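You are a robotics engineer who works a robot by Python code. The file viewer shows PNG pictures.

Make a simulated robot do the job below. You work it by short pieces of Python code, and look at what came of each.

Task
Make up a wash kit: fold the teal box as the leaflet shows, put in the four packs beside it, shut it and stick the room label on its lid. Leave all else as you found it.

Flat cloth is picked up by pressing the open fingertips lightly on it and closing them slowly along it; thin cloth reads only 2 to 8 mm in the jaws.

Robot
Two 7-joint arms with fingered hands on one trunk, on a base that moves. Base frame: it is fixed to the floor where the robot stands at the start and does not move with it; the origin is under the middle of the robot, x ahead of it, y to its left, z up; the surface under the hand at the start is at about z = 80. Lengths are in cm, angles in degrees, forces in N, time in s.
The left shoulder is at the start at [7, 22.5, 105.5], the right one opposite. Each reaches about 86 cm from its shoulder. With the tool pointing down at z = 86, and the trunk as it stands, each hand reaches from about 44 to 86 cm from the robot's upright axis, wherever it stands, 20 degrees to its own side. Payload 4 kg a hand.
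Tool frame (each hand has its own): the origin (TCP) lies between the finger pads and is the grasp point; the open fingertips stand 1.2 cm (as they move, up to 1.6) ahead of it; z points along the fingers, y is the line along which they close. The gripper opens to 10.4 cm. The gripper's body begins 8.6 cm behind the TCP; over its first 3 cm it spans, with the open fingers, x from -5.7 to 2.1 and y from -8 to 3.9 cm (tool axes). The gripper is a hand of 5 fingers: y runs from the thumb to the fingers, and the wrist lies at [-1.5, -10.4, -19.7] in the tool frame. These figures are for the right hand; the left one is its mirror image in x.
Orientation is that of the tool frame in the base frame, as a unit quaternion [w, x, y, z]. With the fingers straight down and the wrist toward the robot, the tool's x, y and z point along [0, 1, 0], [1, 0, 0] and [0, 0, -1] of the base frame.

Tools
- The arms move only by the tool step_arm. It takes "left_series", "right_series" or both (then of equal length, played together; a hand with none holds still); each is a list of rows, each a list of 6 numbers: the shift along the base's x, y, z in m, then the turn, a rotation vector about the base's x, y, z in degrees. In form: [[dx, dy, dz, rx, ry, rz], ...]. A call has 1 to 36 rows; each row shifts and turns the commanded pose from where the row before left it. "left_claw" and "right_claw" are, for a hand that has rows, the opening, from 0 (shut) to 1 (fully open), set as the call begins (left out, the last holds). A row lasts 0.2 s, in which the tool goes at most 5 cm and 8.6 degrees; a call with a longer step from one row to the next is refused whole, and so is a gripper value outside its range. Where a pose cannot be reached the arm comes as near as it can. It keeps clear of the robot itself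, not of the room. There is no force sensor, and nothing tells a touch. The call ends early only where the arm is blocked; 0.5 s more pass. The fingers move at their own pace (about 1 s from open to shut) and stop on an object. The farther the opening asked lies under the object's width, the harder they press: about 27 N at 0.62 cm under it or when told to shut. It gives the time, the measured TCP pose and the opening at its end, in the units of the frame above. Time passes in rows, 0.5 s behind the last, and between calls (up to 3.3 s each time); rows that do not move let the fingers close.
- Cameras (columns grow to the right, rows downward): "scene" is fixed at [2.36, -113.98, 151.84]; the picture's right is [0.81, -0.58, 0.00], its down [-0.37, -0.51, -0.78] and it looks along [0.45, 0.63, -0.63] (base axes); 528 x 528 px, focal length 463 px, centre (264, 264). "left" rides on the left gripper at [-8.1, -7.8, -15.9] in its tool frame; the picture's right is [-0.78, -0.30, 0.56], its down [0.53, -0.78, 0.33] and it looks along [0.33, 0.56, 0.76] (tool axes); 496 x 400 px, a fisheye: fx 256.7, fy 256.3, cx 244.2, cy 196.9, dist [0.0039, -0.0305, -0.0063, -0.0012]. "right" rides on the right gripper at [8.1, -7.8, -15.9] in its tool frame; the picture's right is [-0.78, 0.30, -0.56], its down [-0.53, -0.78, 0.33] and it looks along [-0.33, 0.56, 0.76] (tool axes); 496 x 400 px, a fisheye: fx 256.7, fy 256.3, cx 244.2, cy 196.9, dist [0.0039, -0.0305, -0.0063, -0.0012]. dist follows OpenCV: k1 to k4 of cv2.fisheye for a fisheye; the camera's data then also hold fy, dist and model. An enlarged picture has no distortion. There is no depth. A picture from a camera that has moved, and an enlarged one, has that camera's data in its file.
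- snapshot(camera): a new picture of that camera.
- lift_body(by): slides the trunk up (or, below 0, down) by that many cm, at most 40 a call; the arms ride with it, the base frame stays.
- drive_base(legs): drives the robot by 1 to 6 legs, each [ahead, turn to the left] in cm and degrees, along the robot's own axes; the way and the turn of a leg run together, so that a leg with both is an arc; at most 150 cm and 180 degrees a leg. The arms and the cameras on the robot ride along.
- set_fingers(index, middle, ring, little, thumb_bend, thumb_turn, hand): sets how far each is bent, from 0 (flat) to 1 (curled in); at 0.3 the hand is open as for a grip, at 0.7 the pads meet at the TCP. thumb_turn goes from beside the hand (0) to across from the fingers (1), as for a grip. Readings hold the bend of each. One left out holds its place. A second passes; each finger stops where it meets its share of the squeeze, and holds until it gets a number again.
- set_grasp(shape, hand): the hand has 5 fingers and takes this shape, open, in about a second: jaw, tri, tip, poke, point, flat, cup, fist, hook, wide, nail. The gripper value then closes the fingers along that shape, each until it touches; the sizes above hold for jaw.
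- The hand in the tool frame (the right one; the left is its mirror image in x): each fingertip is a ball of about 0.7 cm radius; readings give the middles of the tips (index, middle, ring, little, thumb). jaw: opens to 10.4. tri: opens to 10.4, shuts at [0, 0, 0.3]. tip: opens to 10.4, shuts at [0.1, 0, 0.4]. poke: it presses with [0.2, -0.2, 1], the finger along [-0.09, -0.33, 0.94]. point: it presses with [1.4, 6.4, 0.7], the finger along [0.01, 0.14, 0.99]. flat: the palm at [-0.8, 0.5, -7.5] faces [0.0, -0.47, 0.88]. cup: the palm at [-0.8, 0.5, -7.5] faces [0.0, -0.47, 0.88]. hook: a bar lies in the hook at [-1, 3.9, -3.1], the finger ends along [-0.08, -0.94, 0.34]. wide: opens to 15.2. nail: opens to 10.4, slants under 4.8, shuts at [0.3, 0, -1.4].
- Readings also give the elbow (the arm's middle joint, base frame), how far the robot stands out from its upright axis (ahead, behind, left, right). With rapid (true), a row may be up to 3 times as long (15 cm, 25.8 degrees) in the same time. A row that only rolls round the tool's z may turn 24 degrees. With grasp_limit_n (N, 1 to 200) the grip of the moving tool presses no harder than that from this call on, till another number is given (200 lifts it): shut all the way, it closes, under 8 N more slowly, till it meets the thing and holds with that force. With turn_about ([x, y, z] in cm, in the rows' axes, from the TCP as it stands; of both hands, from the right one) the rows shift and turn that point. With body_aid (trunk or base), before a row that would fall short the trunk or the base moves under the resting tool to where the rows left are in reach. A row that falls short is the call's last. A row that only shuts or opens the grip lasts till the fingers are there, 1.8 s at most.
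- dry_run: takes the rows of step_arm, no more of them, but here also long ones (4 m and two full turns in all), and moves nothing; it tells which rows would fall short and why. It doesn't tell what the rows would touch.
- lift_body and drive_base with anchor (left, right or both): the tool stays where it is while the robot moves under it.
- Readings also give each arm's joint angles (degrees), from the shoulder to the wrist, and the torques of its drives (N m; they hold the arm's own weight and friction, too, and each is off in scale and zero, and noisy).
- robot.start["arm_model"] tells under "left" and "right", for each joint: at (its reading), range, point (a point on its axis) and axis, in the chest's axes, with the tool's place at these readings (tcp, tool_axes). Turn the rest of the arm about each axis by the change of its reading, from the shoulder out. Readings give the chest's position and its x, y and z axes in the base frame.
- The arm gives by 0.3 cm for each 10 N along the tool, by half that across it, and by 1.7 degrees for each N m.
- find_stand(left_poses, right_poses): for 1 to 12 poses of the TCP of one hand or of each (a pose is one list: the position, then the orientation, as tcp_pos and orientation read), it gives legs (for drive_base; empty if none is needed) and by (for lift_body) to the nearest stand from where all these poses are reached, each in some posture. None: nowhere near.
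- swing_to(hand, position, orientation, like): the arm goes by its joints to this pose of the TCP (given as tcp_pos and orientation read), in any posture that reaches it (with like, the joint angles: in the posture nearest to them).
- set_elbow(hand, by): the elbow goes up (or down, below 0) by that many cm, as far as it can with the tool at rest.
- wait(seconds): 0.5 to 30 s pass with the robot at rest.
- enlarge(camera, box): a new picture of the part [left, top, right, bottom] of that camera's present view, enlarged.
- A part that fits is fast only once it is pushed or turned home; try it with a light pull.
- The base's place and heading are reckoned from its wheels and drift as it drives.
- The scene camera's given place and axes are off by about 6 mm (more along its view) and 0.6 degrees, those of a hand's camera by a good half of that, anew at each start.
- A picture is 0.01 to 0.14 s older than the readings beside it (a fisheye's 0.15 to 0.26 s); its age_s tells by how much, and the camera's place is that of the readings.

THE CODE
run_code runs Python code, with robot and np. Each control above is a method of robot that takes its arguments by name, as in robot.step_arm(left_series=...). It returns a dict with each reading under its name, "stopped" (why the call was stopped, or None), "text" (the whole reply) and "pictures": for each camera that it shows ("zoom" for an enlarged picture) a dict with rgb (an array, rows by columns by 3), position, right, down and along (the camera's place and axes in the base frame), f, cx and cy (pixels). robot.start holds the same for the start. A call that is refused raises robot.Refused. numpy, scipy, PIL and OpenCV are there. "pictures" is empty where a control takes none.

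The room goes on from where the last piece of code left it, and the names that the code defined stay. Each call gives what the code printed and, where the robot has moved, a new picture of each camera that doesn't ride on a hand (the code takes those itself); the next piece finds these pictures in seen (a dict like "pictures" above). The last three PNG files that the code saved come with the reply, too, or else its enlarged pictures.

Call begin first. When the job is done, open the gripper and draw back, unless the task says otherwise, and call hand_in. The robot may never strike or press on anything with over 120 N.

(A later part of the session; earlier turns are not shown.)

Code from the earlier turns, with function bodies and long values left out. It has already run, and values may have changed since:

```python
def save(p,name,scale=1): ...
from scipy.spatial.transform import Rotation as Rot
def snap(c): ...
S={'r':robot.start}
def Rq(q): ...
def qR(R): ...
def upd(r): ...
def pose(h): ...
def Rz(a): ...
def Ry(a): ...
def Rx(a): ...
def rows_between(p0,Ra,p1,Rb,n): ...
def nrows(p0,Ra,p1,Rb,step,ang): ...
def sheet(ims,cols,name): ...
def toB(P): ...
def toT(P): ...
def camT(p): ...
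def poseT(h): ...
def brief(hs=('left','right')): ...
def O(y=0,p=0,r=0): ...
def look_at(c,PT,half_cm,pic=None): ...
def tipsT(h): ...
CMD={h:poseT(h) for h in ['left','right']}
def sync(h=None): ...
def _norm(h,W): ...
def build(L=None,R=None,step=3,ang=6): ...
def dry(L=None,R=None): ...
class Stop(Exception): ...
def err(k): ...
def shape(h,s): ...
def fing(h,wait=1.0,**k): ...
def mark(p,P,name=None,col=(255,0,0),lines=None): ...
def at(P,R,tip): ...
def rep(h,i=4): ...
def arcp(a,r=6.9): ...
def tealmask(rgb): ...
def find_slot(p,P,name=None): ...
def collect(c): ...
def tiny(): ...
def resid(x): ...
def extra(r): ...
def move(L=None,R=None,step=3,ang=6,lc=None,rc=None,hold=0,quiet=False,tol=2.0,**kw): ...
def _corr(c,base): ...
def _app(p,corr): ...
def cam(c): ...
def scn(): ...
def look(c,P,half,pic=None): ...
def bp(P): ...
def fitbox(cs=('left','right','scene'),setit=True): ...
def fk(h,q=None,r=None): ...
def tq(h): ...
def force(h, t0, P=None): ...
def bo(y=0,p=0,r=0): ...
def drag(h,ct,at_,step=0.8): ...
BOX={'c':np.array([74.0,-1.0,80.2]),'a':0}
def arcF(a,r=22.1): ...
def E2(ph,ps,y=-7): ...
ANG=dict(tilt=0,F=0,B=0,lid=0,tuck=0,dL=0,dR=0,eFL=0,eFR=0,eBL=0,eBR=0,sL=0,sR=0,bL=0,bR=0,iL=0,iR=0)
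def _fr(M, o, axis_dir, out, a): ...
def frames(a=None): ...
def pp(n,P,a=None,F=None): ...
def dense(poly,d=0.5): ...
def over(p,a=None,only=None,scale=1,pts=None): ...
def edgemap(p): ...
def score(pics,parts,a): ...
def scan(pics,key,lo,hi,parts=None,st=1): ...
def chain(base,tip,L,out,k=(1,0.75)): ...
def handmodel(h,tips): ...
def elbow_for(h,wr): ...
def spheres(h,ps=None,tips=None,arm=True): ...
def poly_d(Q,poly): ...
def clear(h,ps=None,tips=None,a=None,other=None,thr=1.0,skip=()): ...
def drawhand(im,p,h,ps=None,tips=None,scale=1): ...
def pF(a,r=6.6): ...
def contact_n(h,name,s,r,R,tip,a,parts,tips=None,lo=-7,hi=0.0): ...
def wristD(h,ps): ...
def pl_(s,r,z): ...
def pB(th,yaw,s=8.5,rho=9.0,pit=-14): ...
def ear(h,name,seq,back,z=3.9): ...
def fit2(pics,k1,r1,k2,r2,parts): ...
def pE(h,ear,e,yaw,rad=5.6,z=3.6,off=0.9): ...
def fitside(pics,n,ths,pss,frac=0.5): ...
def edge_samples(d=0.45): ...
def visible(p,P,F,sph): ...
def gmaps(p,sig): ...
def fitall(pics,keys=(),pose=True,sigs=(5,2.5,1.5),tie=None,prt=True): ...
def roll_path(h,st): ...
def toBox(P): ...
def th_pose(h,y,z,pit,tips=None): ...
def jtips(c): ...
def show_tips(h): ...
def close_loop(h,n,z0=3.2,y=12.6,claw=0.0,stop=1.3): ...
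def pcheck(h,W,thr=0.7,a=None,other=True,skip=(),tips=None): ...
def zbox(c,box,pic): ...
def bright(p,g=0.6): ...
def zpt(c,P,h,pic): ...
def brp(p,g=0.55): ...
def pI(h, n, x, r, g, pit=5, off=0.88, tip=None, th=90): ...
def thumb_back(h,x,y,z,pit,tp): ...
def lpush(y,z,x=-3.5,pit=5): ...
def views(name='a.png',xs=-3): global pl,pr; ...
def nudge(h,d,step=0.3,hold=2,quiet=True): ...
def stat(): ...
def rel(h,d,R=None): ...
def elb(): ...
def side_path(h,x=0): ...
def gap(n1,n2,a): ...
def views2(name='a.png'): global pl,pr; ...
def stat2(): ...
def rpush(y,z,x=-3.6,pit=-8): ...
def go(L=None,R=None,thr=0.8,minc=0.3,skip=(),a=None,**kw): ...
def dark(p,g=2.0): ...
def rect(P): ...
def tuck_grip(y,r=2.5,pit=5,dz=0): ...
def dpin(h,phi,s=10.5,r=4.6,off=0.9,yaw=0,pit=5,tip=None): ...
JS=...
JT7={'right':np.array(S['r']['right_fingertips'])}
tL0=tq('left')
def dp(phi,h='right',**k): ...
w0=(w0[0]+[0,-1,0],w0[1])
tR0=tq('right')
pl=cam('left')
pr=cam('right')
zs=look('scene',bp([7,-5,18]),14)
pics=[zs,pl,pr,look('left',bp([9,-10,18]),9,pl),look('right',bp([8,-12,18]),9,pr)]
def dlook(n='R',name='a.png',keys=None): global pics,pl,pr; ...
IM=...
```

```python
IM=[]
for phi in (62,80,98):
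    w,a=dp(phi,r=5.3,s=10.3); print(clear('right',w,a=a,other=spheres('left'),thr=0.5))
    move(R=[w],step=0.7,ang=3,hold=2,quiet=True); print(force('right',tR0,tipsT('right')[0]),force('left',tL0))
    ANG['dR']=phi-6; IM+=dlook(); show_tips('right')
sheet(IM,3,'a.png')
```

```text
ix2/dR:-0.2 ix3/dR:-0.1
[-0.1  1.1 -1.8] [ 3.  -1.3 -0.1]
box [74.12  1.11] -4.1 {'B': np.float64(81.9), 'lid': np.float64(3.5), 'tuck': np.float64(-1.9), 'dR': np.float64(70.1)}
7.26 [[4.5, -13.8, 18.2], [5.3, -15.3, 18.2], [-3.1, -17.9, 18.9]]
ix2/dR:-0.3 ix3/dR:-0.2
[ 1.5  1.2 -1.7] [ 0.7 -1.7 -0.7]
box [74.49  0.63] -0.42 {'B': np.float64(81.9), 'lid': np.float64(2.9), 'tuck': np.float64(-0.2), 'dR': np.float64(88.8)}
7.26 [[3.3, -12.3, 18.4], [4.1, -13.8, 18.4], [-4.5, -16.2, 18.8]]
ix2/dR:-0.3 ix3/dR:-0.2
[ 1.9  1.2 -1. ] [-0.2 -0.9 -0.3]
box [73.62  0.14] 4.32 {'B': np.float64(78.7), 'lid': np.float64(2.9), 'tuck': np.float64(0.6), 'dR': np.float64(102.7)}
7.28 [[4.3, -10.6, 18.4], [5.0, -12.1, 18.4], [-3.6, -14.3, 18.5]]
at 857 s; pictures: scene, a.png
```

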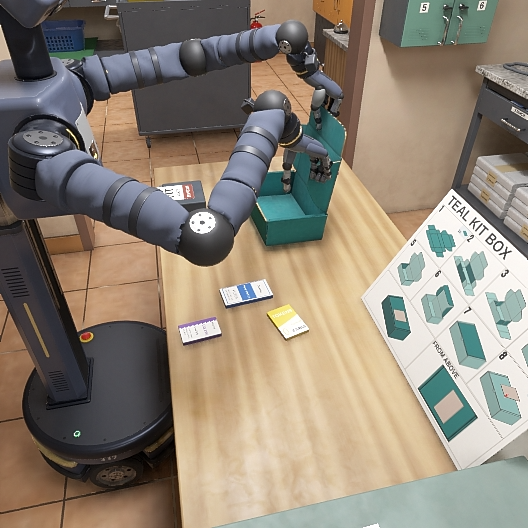

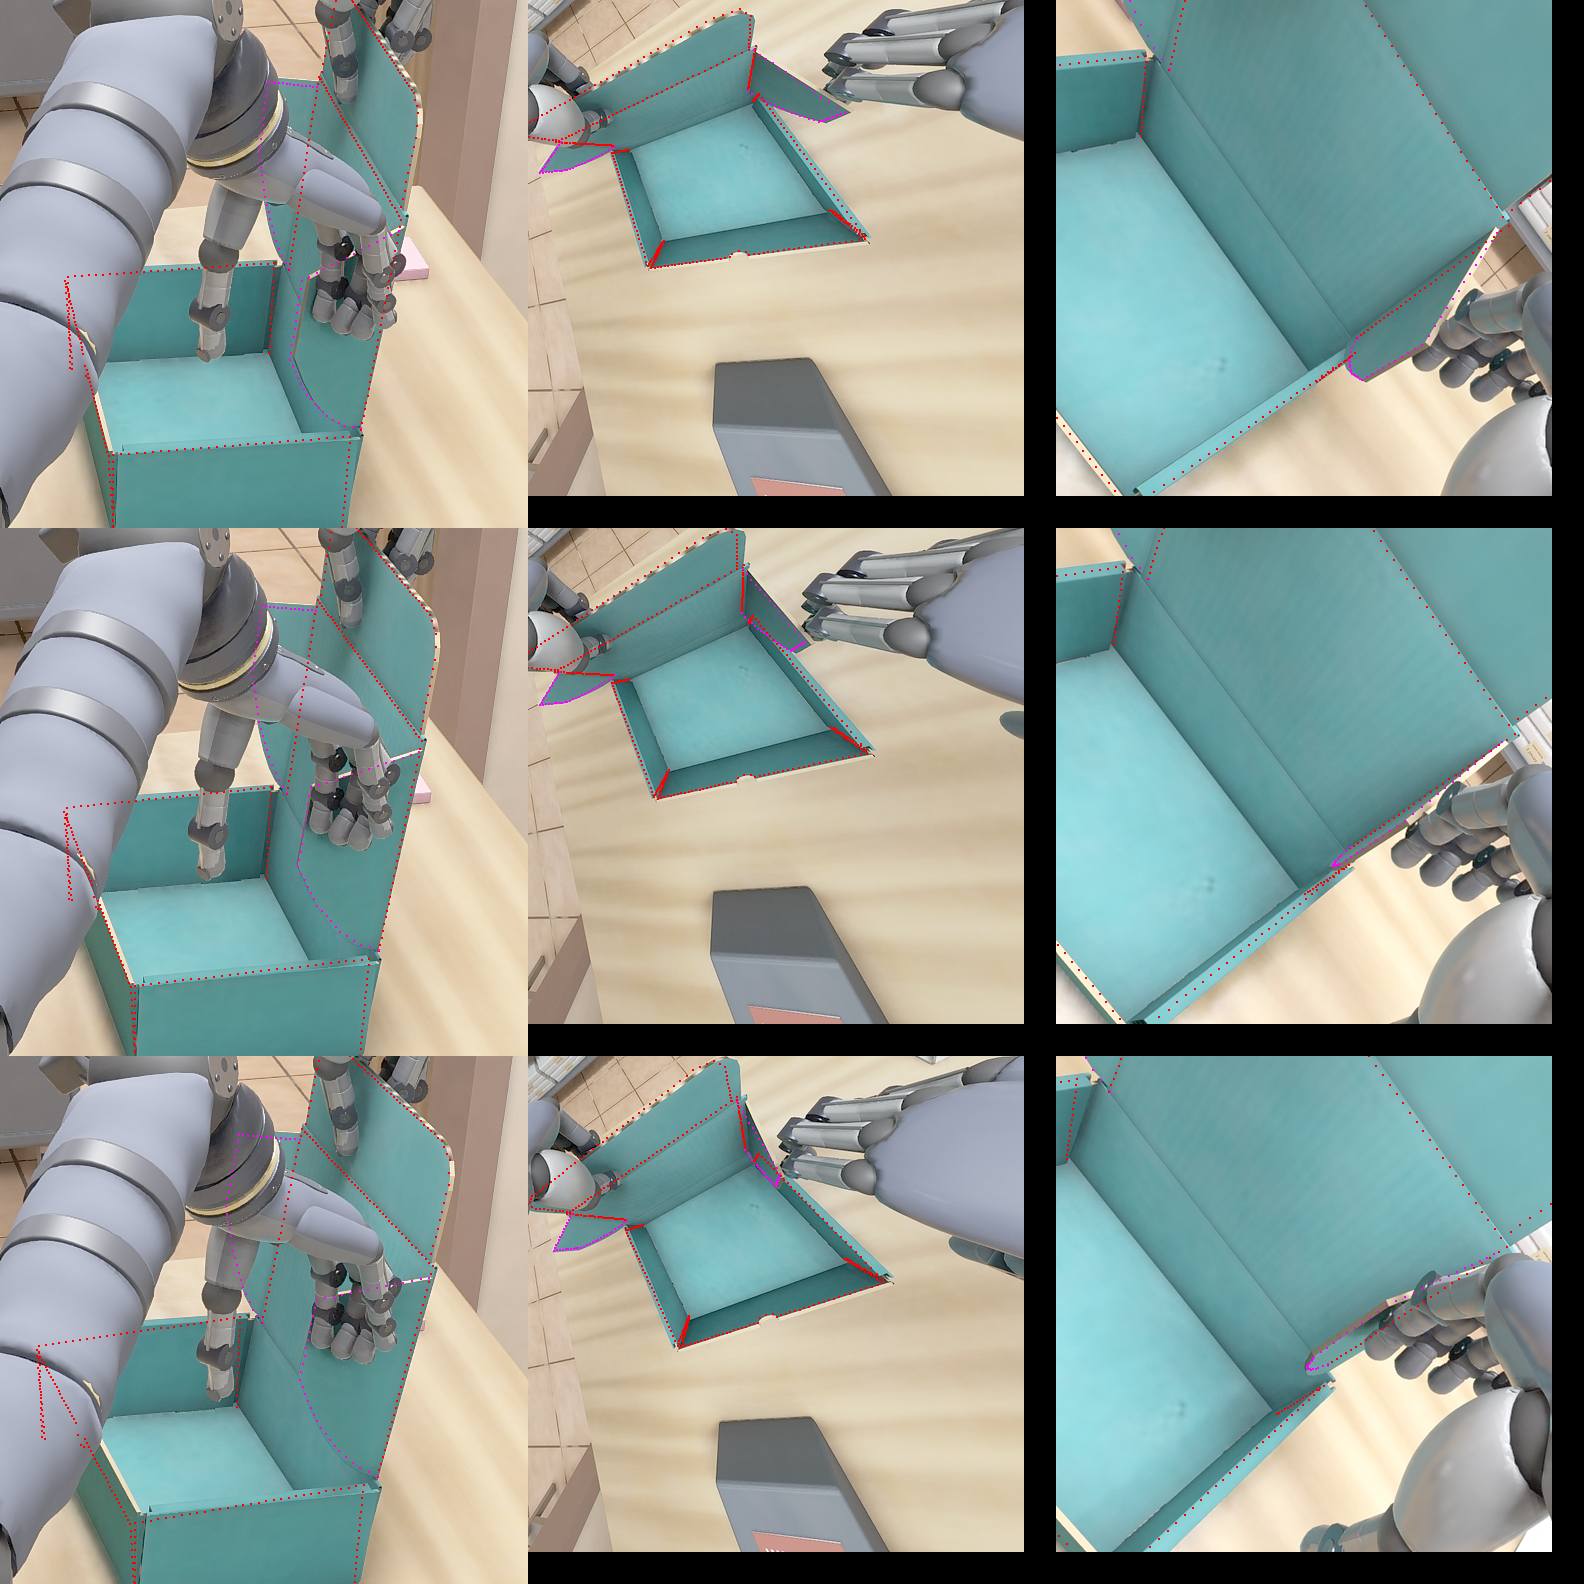

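```python
BOX['c']=np.array([74.9,0.0,80.2]); BOX['a']=3.5; ANG.update(B=83,lid=2,tuck=0,dR=100)
fitall(pics,['B','lid','tuck','dR'],sigs=(2.5,1.5))
ims=[over(brp(p),only=['lid','tuck','dR','dL','F','sR','sL']) for p in (pics[0],pics[3],pics[4],look('scene',bp([0,-11,3]),11))]; sheet(ims,2,'a.png'); show_tips('right'); show_tips('left')
```

```text
box [73.65  0.15] 4.1 {'B': np.float64(81.0), 'lid': np.float64(-0.8), 'tuck': np.float64(2.5), 'dR': np.float64(103.0)}
7.28 [[4.3, -10.6, 18.4], [5.0, -12.1, 18.4], [-3.6, -14.3, 18.5]]
0.0 [[11.6, 1.6, 24.6], [11.9, 3.3, 24.5], [10.5, 2.3, 24.7]]
at 857 s; pictures: a.png
```

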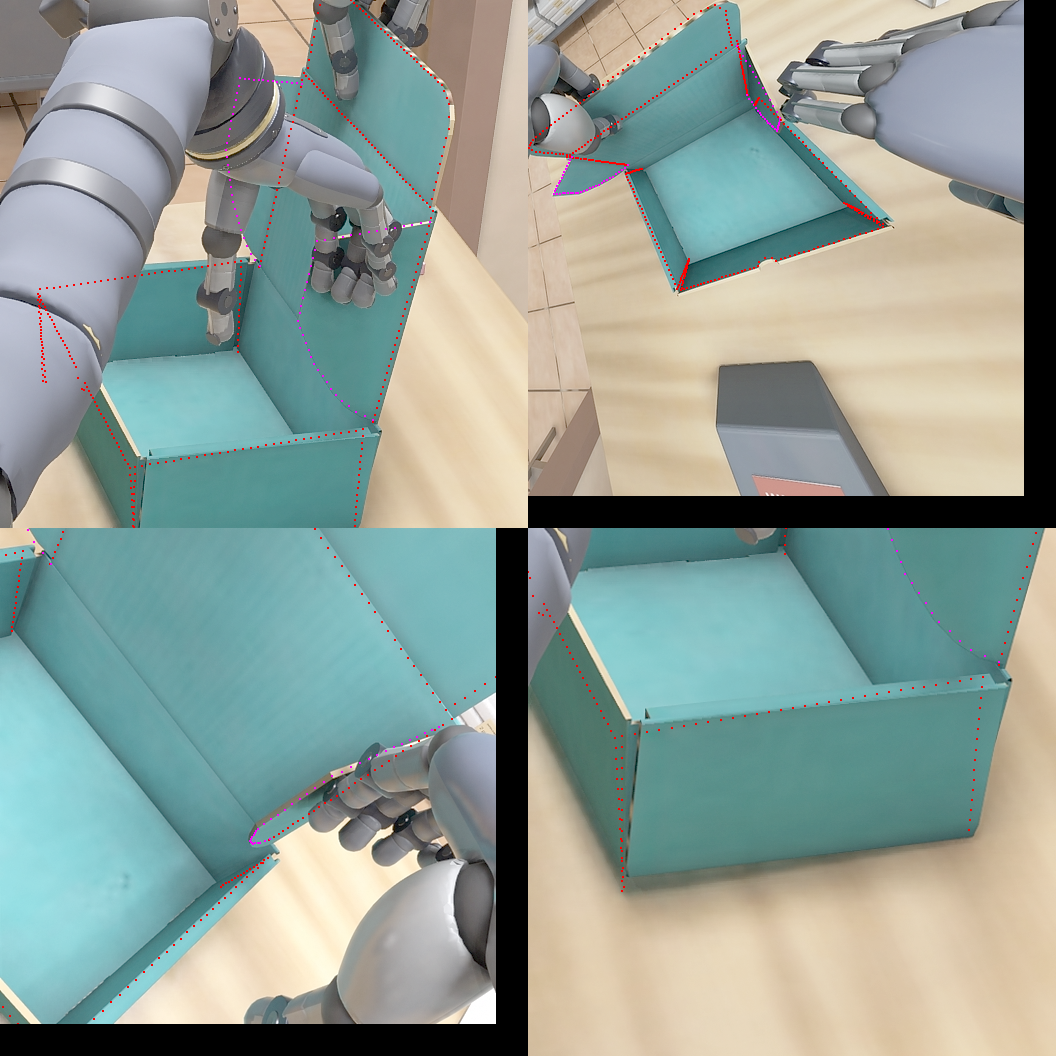

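```python
KD=['tilt','B','lid','tuck','dR']
BOX['c']=np.array([74.3,0.1,80.2]); ANG.update(tilt=2,B=83,lid=2,tuck=1)
fitall(pics,KD,sigs=(2.5,1.5)); IM=[]
for k in range(2):
    nudge('right',[0.1,1.0,0.05],step=0.35); print(force('right',tR0,tipsT('right')[0]),force('left',tL0))
    ANG['dR']+=9; IM+=dlook(keys=KD); show_tips('right')
sheet(IM,3,'a.png')
```

```text
box [73.59  0.17] 4.1 {'tilt': np.float64(3.8), 'B': np.float64(84.5), 'lid': np.float64(-0.4), 'tuck': np.float64(2.2), 'dR': np.float64(102.8)}
[ 2.7  1.4 -1. ] [-0.1 -1.2 -0.9]
box [7.363e+01 2.000e-02] 5.18 {'tilt': np.float64(3.8), 'B': np.float64(84.5), 'lid': np.float64(-0.4), 'tuck': np.float64(2.5), 'dR': np.float64(110.8)}
7.3 [[4.0, -9.7, 18.5], [4.7, -11.2, 18.5], [-3.9, -13.3, 18.6]]
[ 2.5  1.5 -1. ] [-0.6 -1.2 -0.8]
box [73.52  0.08] 4.86 {'tilt': np.float64(3.8), 'B': np.float64(84.5), 'lid': np.float64(-0.4), 'tuck': np.float64(1.1), 'dR': np.float64(121.2)}
7.33 [[4.5, -8.6, 18.6], [5.2, -10.2, 18.6], [-3.5, -12.3, 18.7]]
at 860 s; pictures: scene, a.png
```

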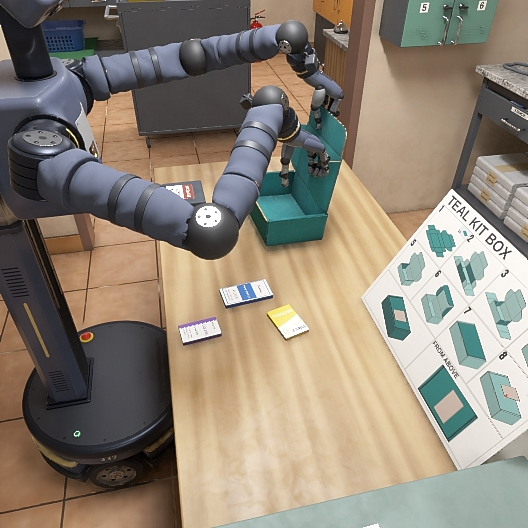

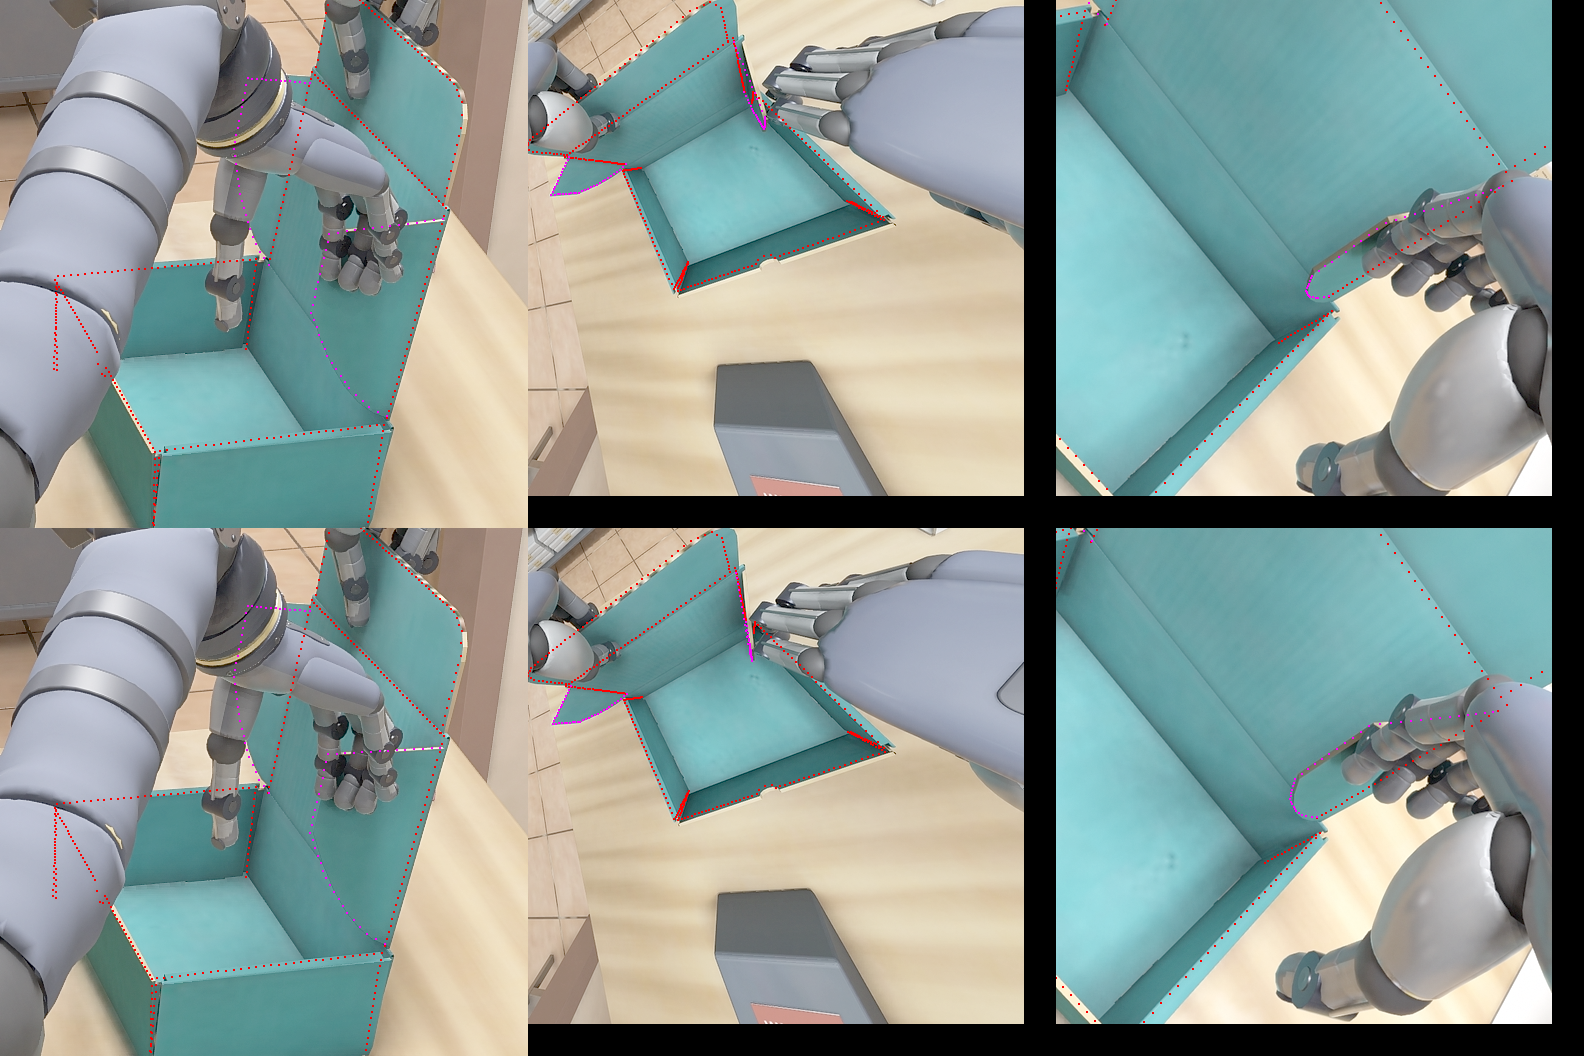

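```python
nudge('right',[0.75,0.95,0.05],step=0.35); print(force('right',tR0,tipsT('right')[0]),force('left',tL0))
ANG['dR']+=11; IM=dlook(keys=KD); show_tips('right'); wmax=CMD['right']; print(ANG['dR'])
move(R=[rel('right',[-0.7,-1.5,0]),rel('right',[-1.0,-4,0]),rel('right',[-1.0,-6.5,0])],step=0.8,hold=2,quiet=True)
ANG.update(dR=88,tilt=1); IM+=dlook(keys=KD); show_tips('right'); sheet(IM,3,'a.png')
```

```text
[ 2.9  1.6 -0.5] [-1.4 -1.4 -0.3]
box [73.49 -0.34] 6.32 {'tilt': np.float64(3.8), 'B': np.float64(84.5), 'lid': np.float64(-1.0), 'tuck': np.float64(1.3), 'dR': np.float64(131.7)}
7.23 [[5.1, -7.5, 18.6], [5.7, -9.1, 18.6], [-3.0, -10.9, 18.7]]
131.67999999999998
box [73.21 -0.35] 6.66 {'tilt': np.float64(5.4), 'B': np.float64(86.6), 'lid': np.float64(-2.2), 'tuck': np.float64(-0.3), 'dR': np.float64(86.4)}
7.3 [[4.6, -13.9, 18.6], [5.1, -15.5, 18.6], [-3.6, -17.4, 18.8]]
at 864 s; pictures: scene, a.png
```

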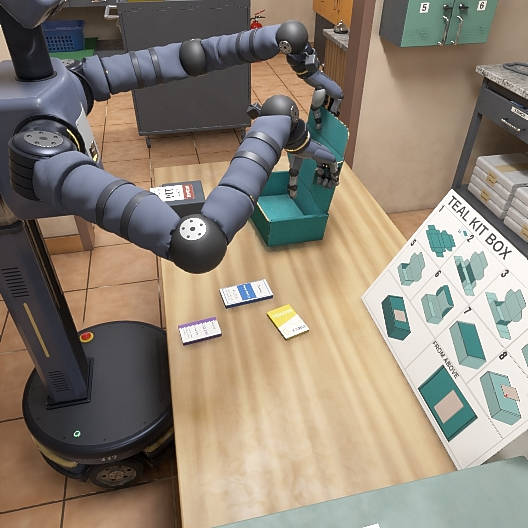

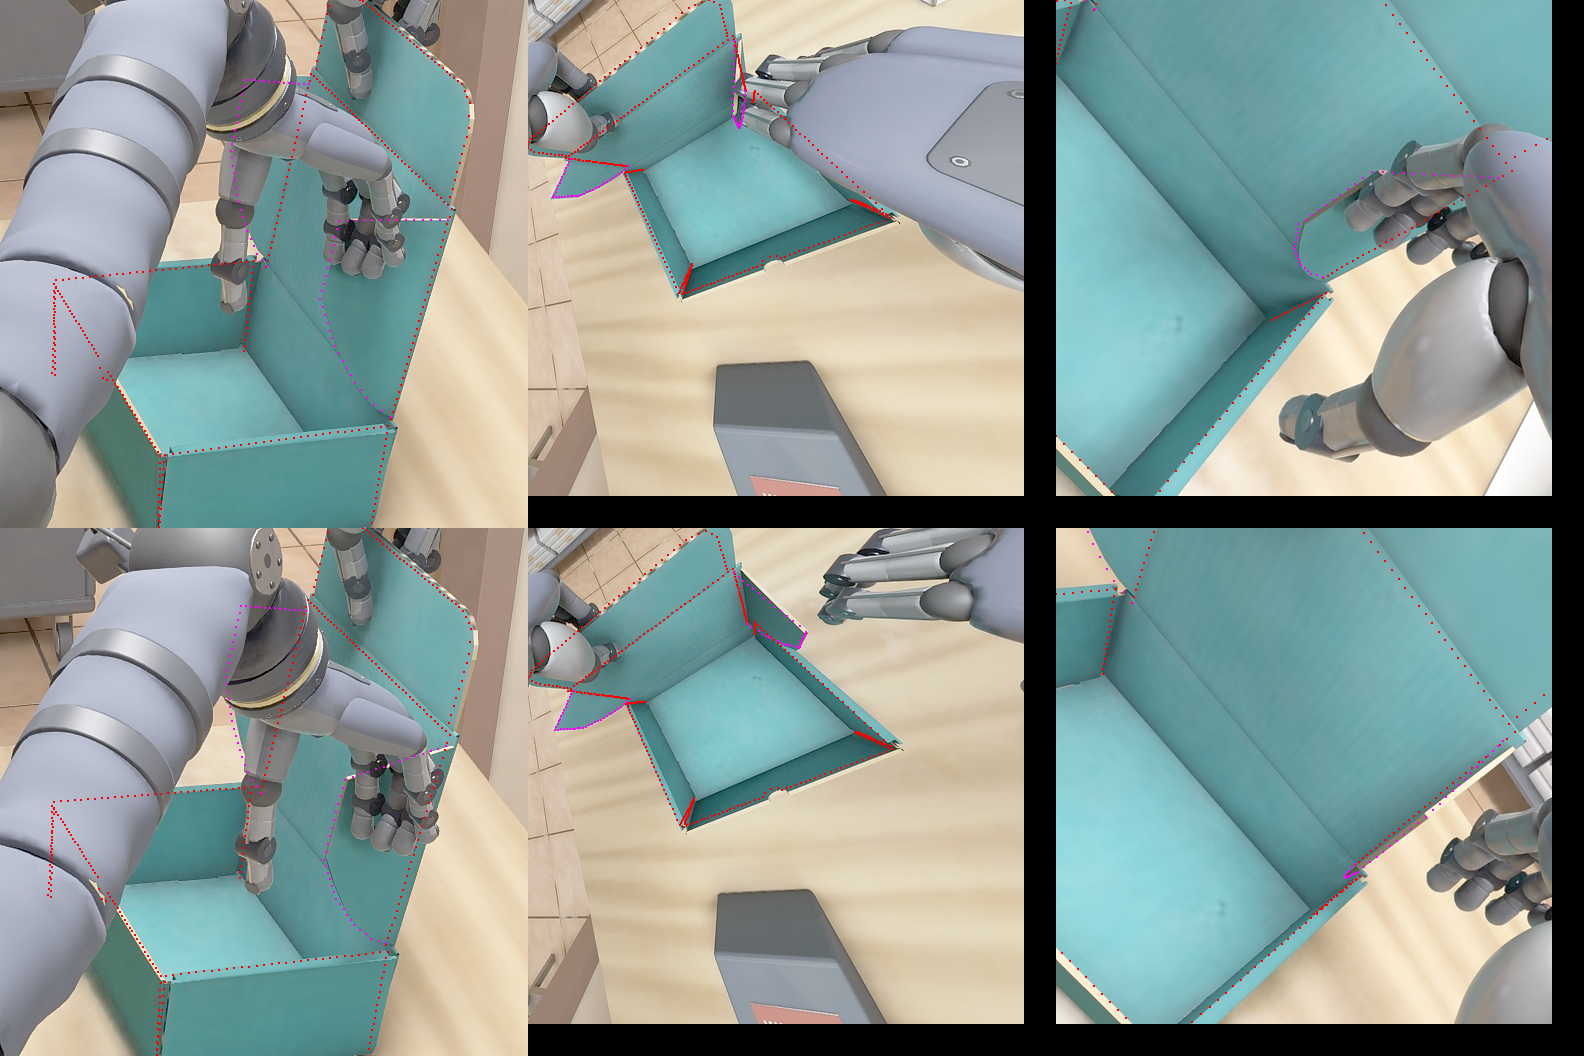

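```python
p_,R_=wmax; w2=(p_+Rz(BOX['a']).apply([0.5,0.35,0]),R_)
move(R=[rel('right',[0,2.5,0]),(p_+Rz(BOX['a']).apply([-0.7,-1.5,0]),R_),wmax,w2],step=0.6,hold=2,quiet=True)
ANG['dR']=137; IM=dlook(keys=KD); show_tips('right')
move(R=[wmax,(p_+Rz(BOX['a']).apply([-0.7,-1.5,0]),R_),(p_+Rz(BOX['a']).apply([-1,-4,0]),R_),(p_+Rz(BOX['a']).apply([-1,-6.5,0]),R_)],step=0.8,quiet=True)
ANG['dR']=90
go(R=[rel('right',[-8,-4,2],bo(20,-15))],hold=2,quiet=True)
IM+=dlook(keys=KD); sheet(IM,3,'a.png'); save(look('scene',bp([0,-5,6]),14),'b.png')
```

```text
box [73.2  -0.53] 7.98 {'tilt': np.float64(5.9), 'B': np.float64(86.0), 'lid': np.float64(-1.1), 'tuck': np.float64(-0.5), 'dR': np.float64(134.5)}
7.29 [[5.8, -7.2, 18.5], [6.3, -9.0, 18.5], [-2.3, -10.4, 18.6]]
check 7 []
box [74.14 -1.23] 8.64 {'tilt': np.float64(2.9), 'B': np.float64(84.4), 'lid': np.float64(-0.0), 'tuck': np.float64(1.0), 'dR': np.float64(98.3)}
at 872 s; pictures: scene, a.png, b.png
```

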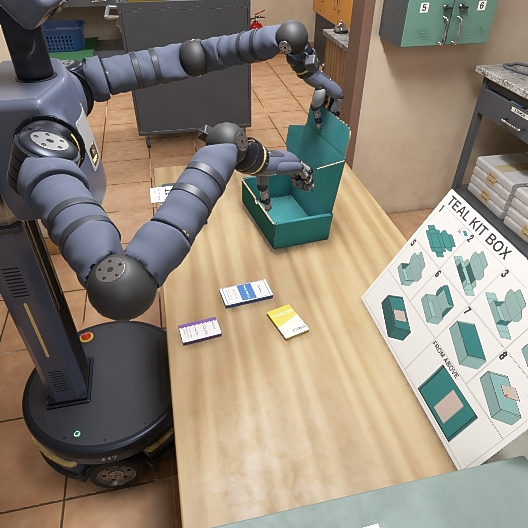

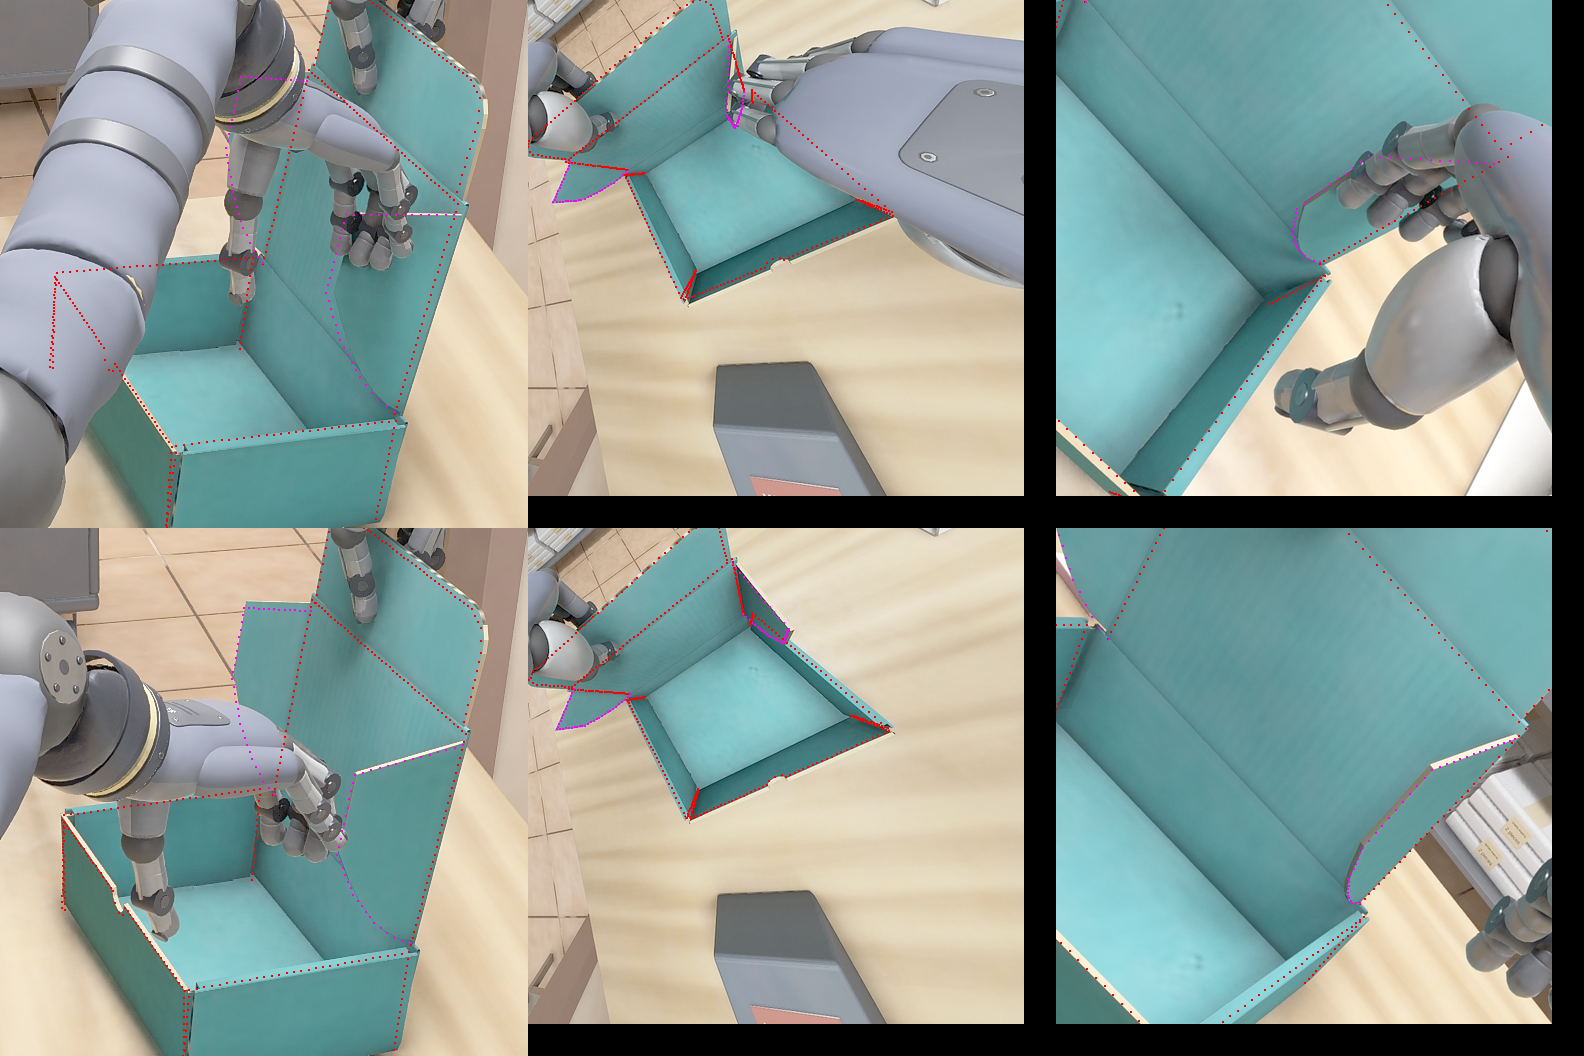

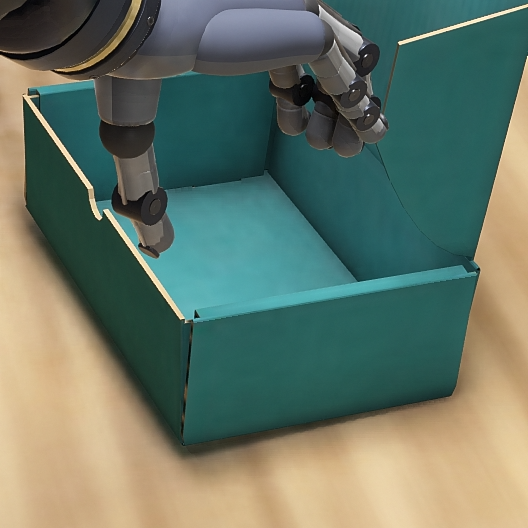

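```python
p_,R_=CMD['left']
move(L=[(p_+[-0.6,0,-0.15],Rz(-7)*R_)],step=0.3,ang=2,hold=1,quiet=True)
move(L=[CMD['left']],lc=0.6,hold=6,quiet=True)
ANG.update(tilt=0,B=83,lid=2); BOX['a']=1; BOX['c']=np.array([74.5,0,80.2])
IM=dlook(keys=KD); print(ANG['tilt'])
def Rax(x,y,z): return Rot.from_matrix(np.array([x,y,z],float).T)
def lid_side_grip(s=6.2,y=9.7,out=0,tilt=4):
    F=frames(); M=F['lid'][:3,:3]; up=M[:,1]; back=Rz(BOX['a']).apply([1,0,0]); back=back-up*(back@up); back/=np.linalg.norm(back); left=np.cross(up,back)
    R=Rax(-up,back,-left); R=Rot.from_rotvec(back*np.radians(tilt))*R
    return (pp('lid',[0,s,0])+left*(y+out),R)
g=lid_side_grip(); print(np.round(toBox(g[0]),1),np.round(g[1].apply([0,0,1]),2),wristD('left',g),clear('left',g,tips=JS['left'],thr=0.6))
WL=[rel('left',[0,3,8]),(bp([3,22,28]),bo(-45,-20)),lid_side_grip(s=10,out=14),lid_side_grip(out=9),g]
pcheck('left',WL,thr=1.0); dry(L=WL)
```

```text
box [ 7.413e+01 -5.000e-02] 2.14 {'tilt': np.float64(-0.3), 'B': np.float64(83.0), 'lid': np.float64(2.0), 'tuck': np.float64(-1.8), 'dR': np.float64(99.3)}
-0.28
[ 8.9  9.7 13.9] [ 0.03 -1.   -0.07] 51.7 th1/dL:-0.6 ix3/lid:-0.1 mid3/lid:-0.1 ring3/lid:0.0 th3/lid:-0.0 lit3/dL:0.2 lit3/lid:0.2 th2/dL:0.2 ix2/dL:0.4
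check 47 [(0.1, 'th1/dL', 46)]
every row is in reach
at 876 s; pictures: scene, a.png
```

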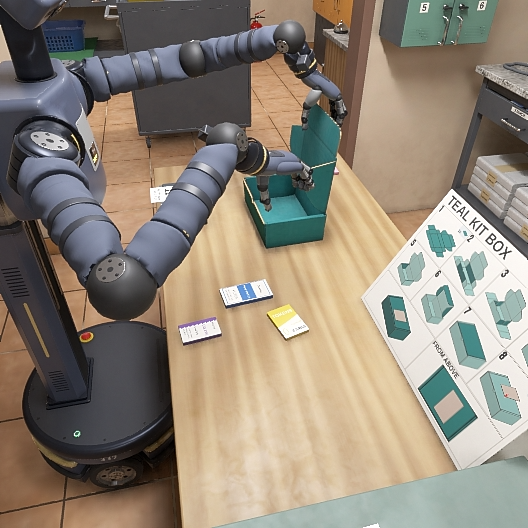

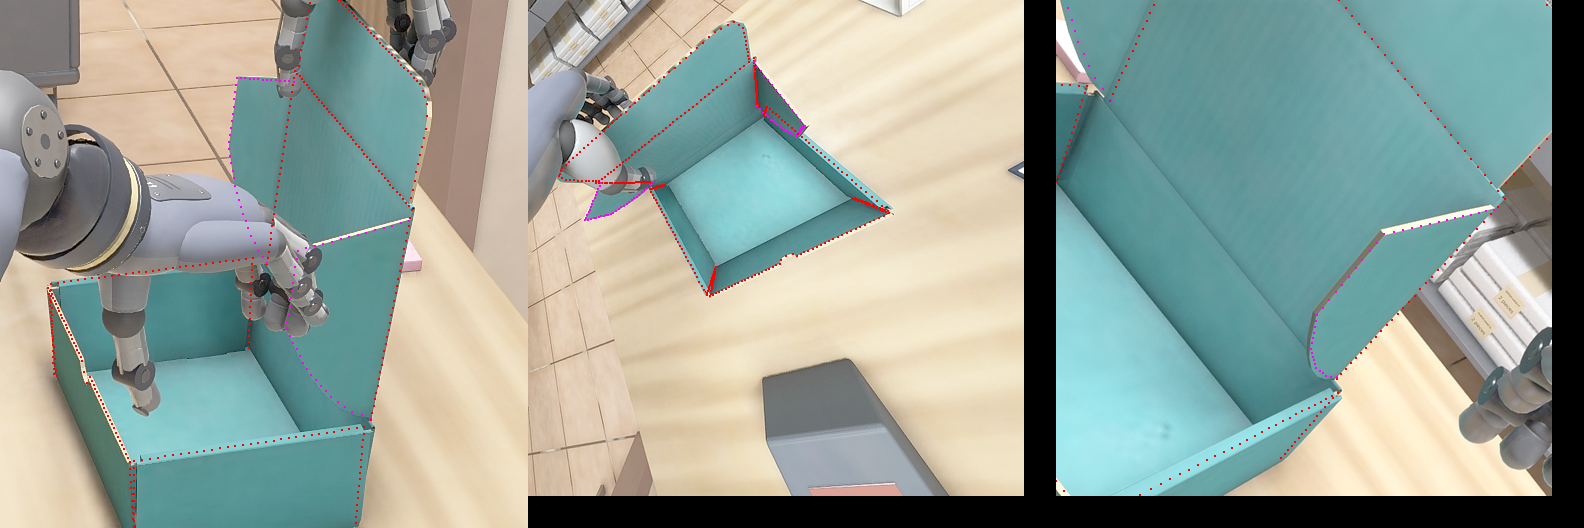

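```python
ANG['tilt']=0; g=lid_side_grip(s=5.6,y=9.8); print(clear('left',g,tips=JS['left'],thr=0.8))
go(L=WL[:3],quiet=True); brief(['left'])
go(L=[lid_side_grip(s=5.6,y=9.8,out=9)],hold=2,quiet=True); brief(['left'])
IM=dlook('L',keys=['B','lid','tuck','dL']); save(brp(pl),'b.png',1.5)
```

```text
th1/dL:-0.6 ix3/lid:-0.1 mid3/lid:-0.1 ring3/lid:0.0 th3/lid:-0.0 lit3/dL:0.2 lit3/lid:0.2 th2/dL:0.2 ix3/dL:0.4
check 35 []
L pos [82.73 23.94 97.77] ypr [  2.    5.1 -86.4] w 6.37 j [45, 49, -40, 71, 138, -43, 12] elb [41.0, 47.0, 98.0]
check 5 []
L pos [82.58 19.05 93.55] ypr [  1.9   5.1 -86.5] w 6.37 j [41, 44, -40, 73, 136, -38, 9] elb [41.0, 45.0, 95.0]
box [73.97  0.1 ] 2.14 {'B': np.float64(83.0), 'lid': np.float64(2.0), 'tuck': np.float64(2.4), 'dL': np.float64(16.6)}
at 883 s; pictures: scene, a.png, b.png
```

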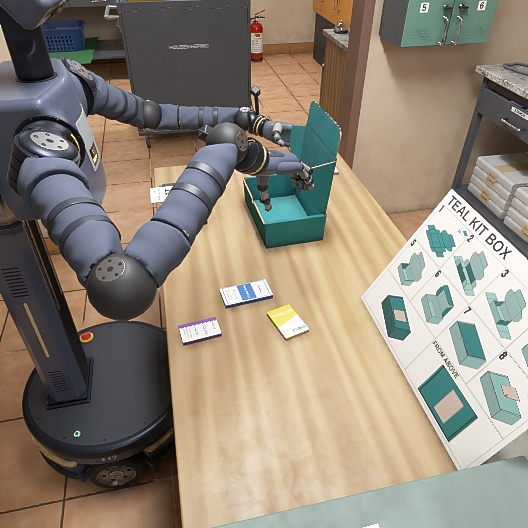

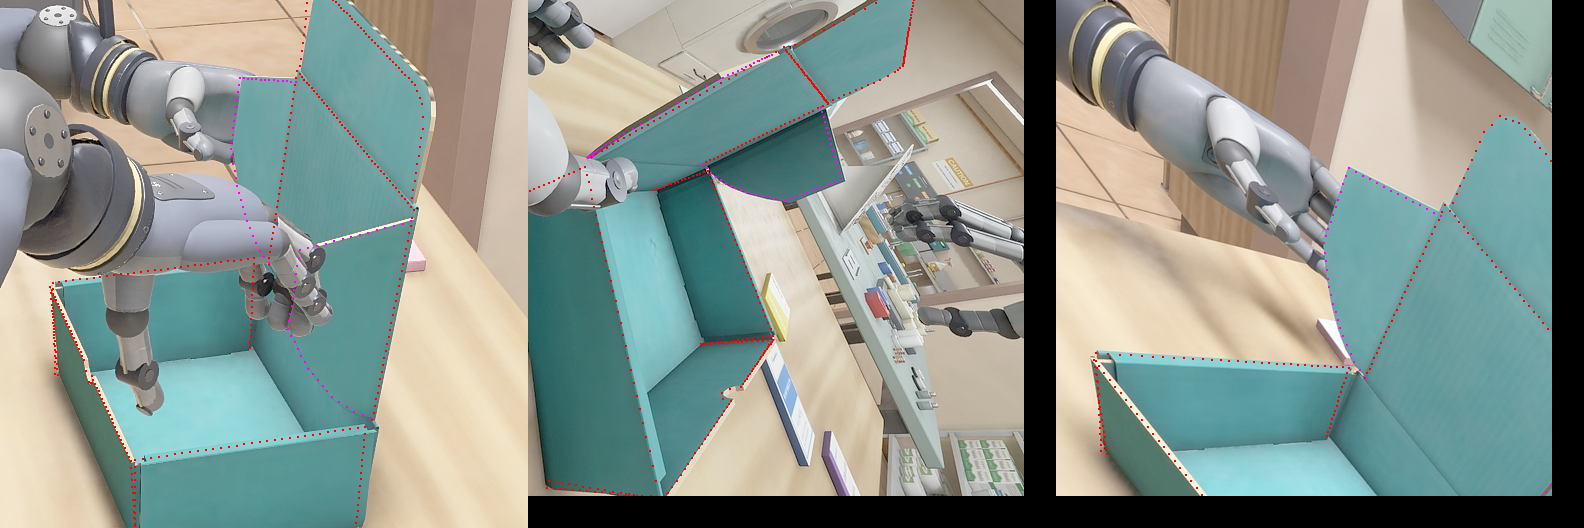

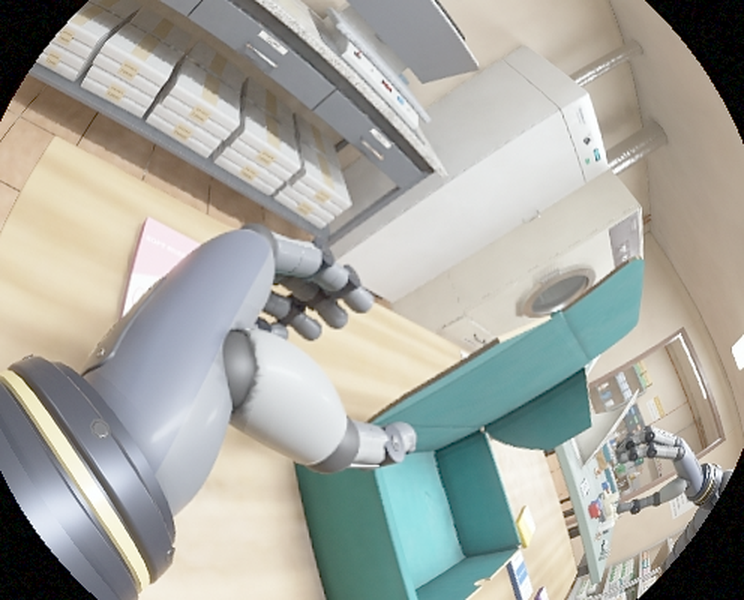

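```python
def lsg(s=5.6,y=9.8,out=0,yaw=0):
    p,R=lid_side_grip(s=s,y=y); R=Rz(yaw)*R; return (p-R.apply([0,0,out]),R)
for yaw in (0,8,14,20):
    for y in (9.8,10.2):
        g=lsg(y=y,yaw=yaw); print(yaw,y,clear('left',g,tips=JS['left'],thr=0.5))
print(handmodel('left',JS['left']))
```

```text
0 9.8 th1/dL:-0.6 ix3/lid:-0.1 mid3/lid:-0.1 ring3/lid:0.0 th3/lid:-0.0 lit3/dL:0.2 lit3/lid:0.2 th2/dL:0.2 ix3/dL:0.4
0 10.2 th1/dL:-0.6 ix3/lid:-0.1 mid3/lid:-0.1 ring3/lid:0.0 th3/lid:-0.0 ring3/dL:0.1 th2/dL:0.1 ix3/dL:0.3 lit3/dL:0.3
8 9.8 th3/lid:-0.1 ix3/lid:-0.0 lit3/dL:0.0 lit3/lid:0.0 mid3/lid:-0.0 ring3/lid:-0.0 ix3/dL:0.2 ix2/dL:0.3 ix2/lid:0.3
8 10.2 th3/lid:-0.1 ix3/lid:-0.0 mid3/lid:-0.0 ring3/lid:-0.0 lit3/dL:0.1 ring3/dL:0.1 ix3/dL:0.2 lit3/lid:0.3 mid3/dL:0.3
14 9.8 lit3/dL:-0.1 lit3/lid:-0.1 th3/lid:-0.1 ix3/lid:0.0 mid3/lid:-0.0 ring3/lid:-0.0 ix3/dL:0.1 ix2/dL:0.2 ix2/lid:0.2
14 10.2 th3/lid:-0.1 ix3/lid:0.0 lit3/dL:-0.0 mid3/lid:-0.0 ring3/dL:0.0 ring3/lid:-0.0 ix3/dL:0.1 lit3/lid:0.2 ix2/dL:0.3
20 9.8 lit3/dL:-0.3 lit3/lid:-0.2 th3/lid:-0.2 ring3/lid:-0.1 ix3/dL:0.0 ix3/lid:0.0 mid3/lid:-0.0 ix2/dL:0.1 ix2/lid:0.1
20 10.2 lit3/dL:-0.2 th3/lid:-0.2 ring3/lid:-0.1 ix3/lid:0.0 mid3/lid:-0.0 ring3/dL:-0.0 ix3/dL:0.1 ix2/dL:0.2 lit3/lid:0.2
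[('ix1', array([-0.75,  3.  , -7.9 ]), array([-0.67498578,  2.10174795, -3.6956827 ]), 0.85), ('ix2', array([-0.67498578,  2.10174795, -3.6956827 ]), array([-0.62959052,  1.36963511, -1.20138929]), 0.8), ('ix3', array([-0.62959052,  1.36963511, -1.20138929]), array([-0.6,  0.8,  0.4]), 0.75), ('palm', array([-0.75,  2.4 , -8.4 ]), array([ -0.225,  -3.3  , -12.   ]), 1.35), ('mid1', array([ 1.1 ,  3.35, -8.2 ]), array([ 1.1       ,  3.53999176, -3.30780261]), 0.85), ('mid2', array([ 1.1       ,  3.53999176, -3.30780261]), array([ 1.1       ,  2.18608915, -0.74600068]), 0.8), ('mid3', array([ 1.1       ,  2.18608915, -0.74600068]), array([1.1, 0.8, 0.4]), 0.75), ('palm', array([ 1.1 ,  2.75, -8.7 ]), array([  1.07,  -3.3 , -12.  ]), 1.35), ('ring1', array([ 2.8 ,  2.85, -8.6 ]), array([ 2.74834934,  3.28146355, -3.83183771]), 0.85), ('ring2', array([ 2.74834934,  3.28146355, -3.83183771]), array([ 2.7172301 ,  2.16877812, -1.27028377]), 0.8), ('ring3', array([ 2.7172301 ,  2.16877812, -1.27028377]), array([2.7, 0.9, 0. ]), 0.75), ('palm', array([ 2.8 ,  2.25, -9.1 ]), array([  2.26,  -3.3 , -12.  ]), 1.35), ('lit1', array([ 4.3,  1.9, -8.8]), array([ 4.24776864,  2.33278848, -4.72349783]), 0.85), ('lit2', array([ 4.24776864,  2.33278848, -4.72349783]), array([ 4.22055164,  1.82500488, -2.68613062]), 0.8), ('lit3', array([ 4.22055164,  1.82500488, -2.68613062]), array([ 4.2,  1. , -1.2]), 0.75), ('palm', array([ 4.3,  1.3, -9.3]), array([  3.31,  -3.3 , -12.  ]), 1.35), ('th1', array([-0.7, -3.1, -9.3]), array([-0.46237921, -2.59980686, -5.44007636]), 1.5), ('th2', array([-0.46237921, -2.59980686, -5.44007636]), array([-0.21287375, -1.89853062, -1.81625808]), 0.9), ('th3', array([-0.21287375, -1.89853062, -1.81625808]), array([-0. , -0.9,  0.3]), 0.78), ('cuff', array([ -1.5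,  -5.4, -13. ]), array([ -1.5,  -7.2, -15.4]), 1.3), ('cuff', array([ -0.62132034,  -3.70294373, -14.27279221]), array([ -0.62132034,  -5.50294373, -16.67279221]), 1.3), ('cuff', array([  1.5,  -3. , -14.8]), array([  1.5,  -4.8, -17.2]), 1.3), ('cuff', array([  3.62132034,  -3.70294373, -14.27279221]), array([  3.62132034,  -5.50294373, -16.67279221]), 1.3), ('cuff', array([  4.5,  -5.4, -13. ]), array([  4.5,  -7.2, -15.4]), 1.3), ('cuff', array([  3.62132034,  -7.09705627, -11.72720779]), array([  3.62132034,  -8.89705627, -14.12720779]), 1.3), ('cuff', array([  1.5,  -7.8, -11.2]), array([  1.5,  -9.6, -13.6]), 1.3), ('cuff', array([ -0.62132034,  -7.09705627, -11.72720779]), array([ -0.62132034,  -8.89705627, -14.12720779]), 1.3), ('wrist', array([  1.5,  -8.5, -17.2]), array([  1.5, -10.4, -19.7]), 3.8), ('cam', array([ -8.4,  -8.3, -16.6]), array([ -8.7,  -8.8, -17.3]), 2.4), ('cam', array([ -2. ,  -7.5, -16. ]), array([ -8. ,  -8.8, -17.3]), 0.9)]
at 883 s; pictures: none, as the robot has not moved
```

```python
go(L=[lsg(out=9,yaw=9),lsg(yaw=9)],step=1.5,hold=1,minc=0.0); 
move(L=[CMD['left']],lc=0.0,hold=8,grasp_limit_n=27); show_tips('left'); tL0=tq('left'); brief(['left'])
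ANG['tuck']=0; IM=dlook('L',keys=['tilt','B','lid','tuck']); show_tips('left')
def tpin(psi,y=6.0,r=5.3,off=0.88,h='right',pit=None,yaw=0):
    a={'tuck':psi}; pit=np.interp(psi,[0,60,110],[14,0,-10]) if pit is None else pit
    F=frames(a); left=np.cross(F['lid'][:3,1],-F['lid'][:3,2]); 
    P=pp('tuck',[0,r,-off],a)+Rz(BOX['a']).apply([0,y,0])
    return at(P,bo(yaw,pit),JT7[h][1]),a
for psi in (-20,0,30,60,90,110):
    w,a=tpin(psi); print(psi,np.round(toBox(w[0]+w[1].apply(JT7['right'][1])),1),wristD('right',w),clear('right',w,a=a if psi>=0 else None,other=spheres('left'),thr=0.6))
```

```text
check 8 []
L [82.67 10.16 93.33] ypr [ 10.8   5.  -86.1] err [ 0.1  -0.07  0.08] [-0.1 -0.  -0.3] j [47, 44, -59, 87, 128, -7, 25] elb [43, 44, 97]
L [82.67 10.16 93.31] ypr [ 10.8   4.9 -86. ] err [ 0.11 -0.07  0.06] [ 0.  -0.1 -0.3] j [47, 44, -59, 87, 127, -7, 24] elb [42, 44, 97]
0.01 [[9.8, 9.4, 14.0], [9.5, 9.6, 12.3], [8.4, 9.3, 13.5]]
L pos [82.67 10.16 93.31] ypr [ 10.8   4.9 -86. ] w 0.01 j [47, 44, -59, 87, 127, -7, 24] elb [42.0, 44.0, 97.0]
box [73.73 -0.66] 6.52 {'tilt': np.float64(4.9), 'B': np.float64(84.7), 'lid': np.float64(-1.8), 'tuck': np.float64(3.4)}
0.01 [[10.8, 9.3, 14.0], [10.6, 9.6, 12.3], [9.4, 9.4, 13.5]]
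-20 [15.5  6.  26.1] 64.3 
0 [13.9  6.  27. ] 63.1 ix3/tuck:-0.0 mid3/tuck:0.0 ring3/tuck:0.0 lit3/tuck:0.2 ix2/tuck:0.4
30 [11.1  6.  27.4] 57.9 ix3/tuck:0.0 mid3/tuck:0.0 ring3/tuck:0.2
60 [ 8.6  6.  26.2] 52.6 mid3/tuck:0.0 ix3/tuck:0.1 ring3/tuck:0.4
90 [ 6.9  6.  24. ] 48.5 mid3/tuck:-0.0 ix3/tuck:0.1 ring3/tuck:0.4
110 [ 6.6  6.  22.2] 46.6 mid3/tuck:-0.0 ix3/tuck:0.1 ring3/tuck:0.5
at 889 s; pictures: scene, a.png
```

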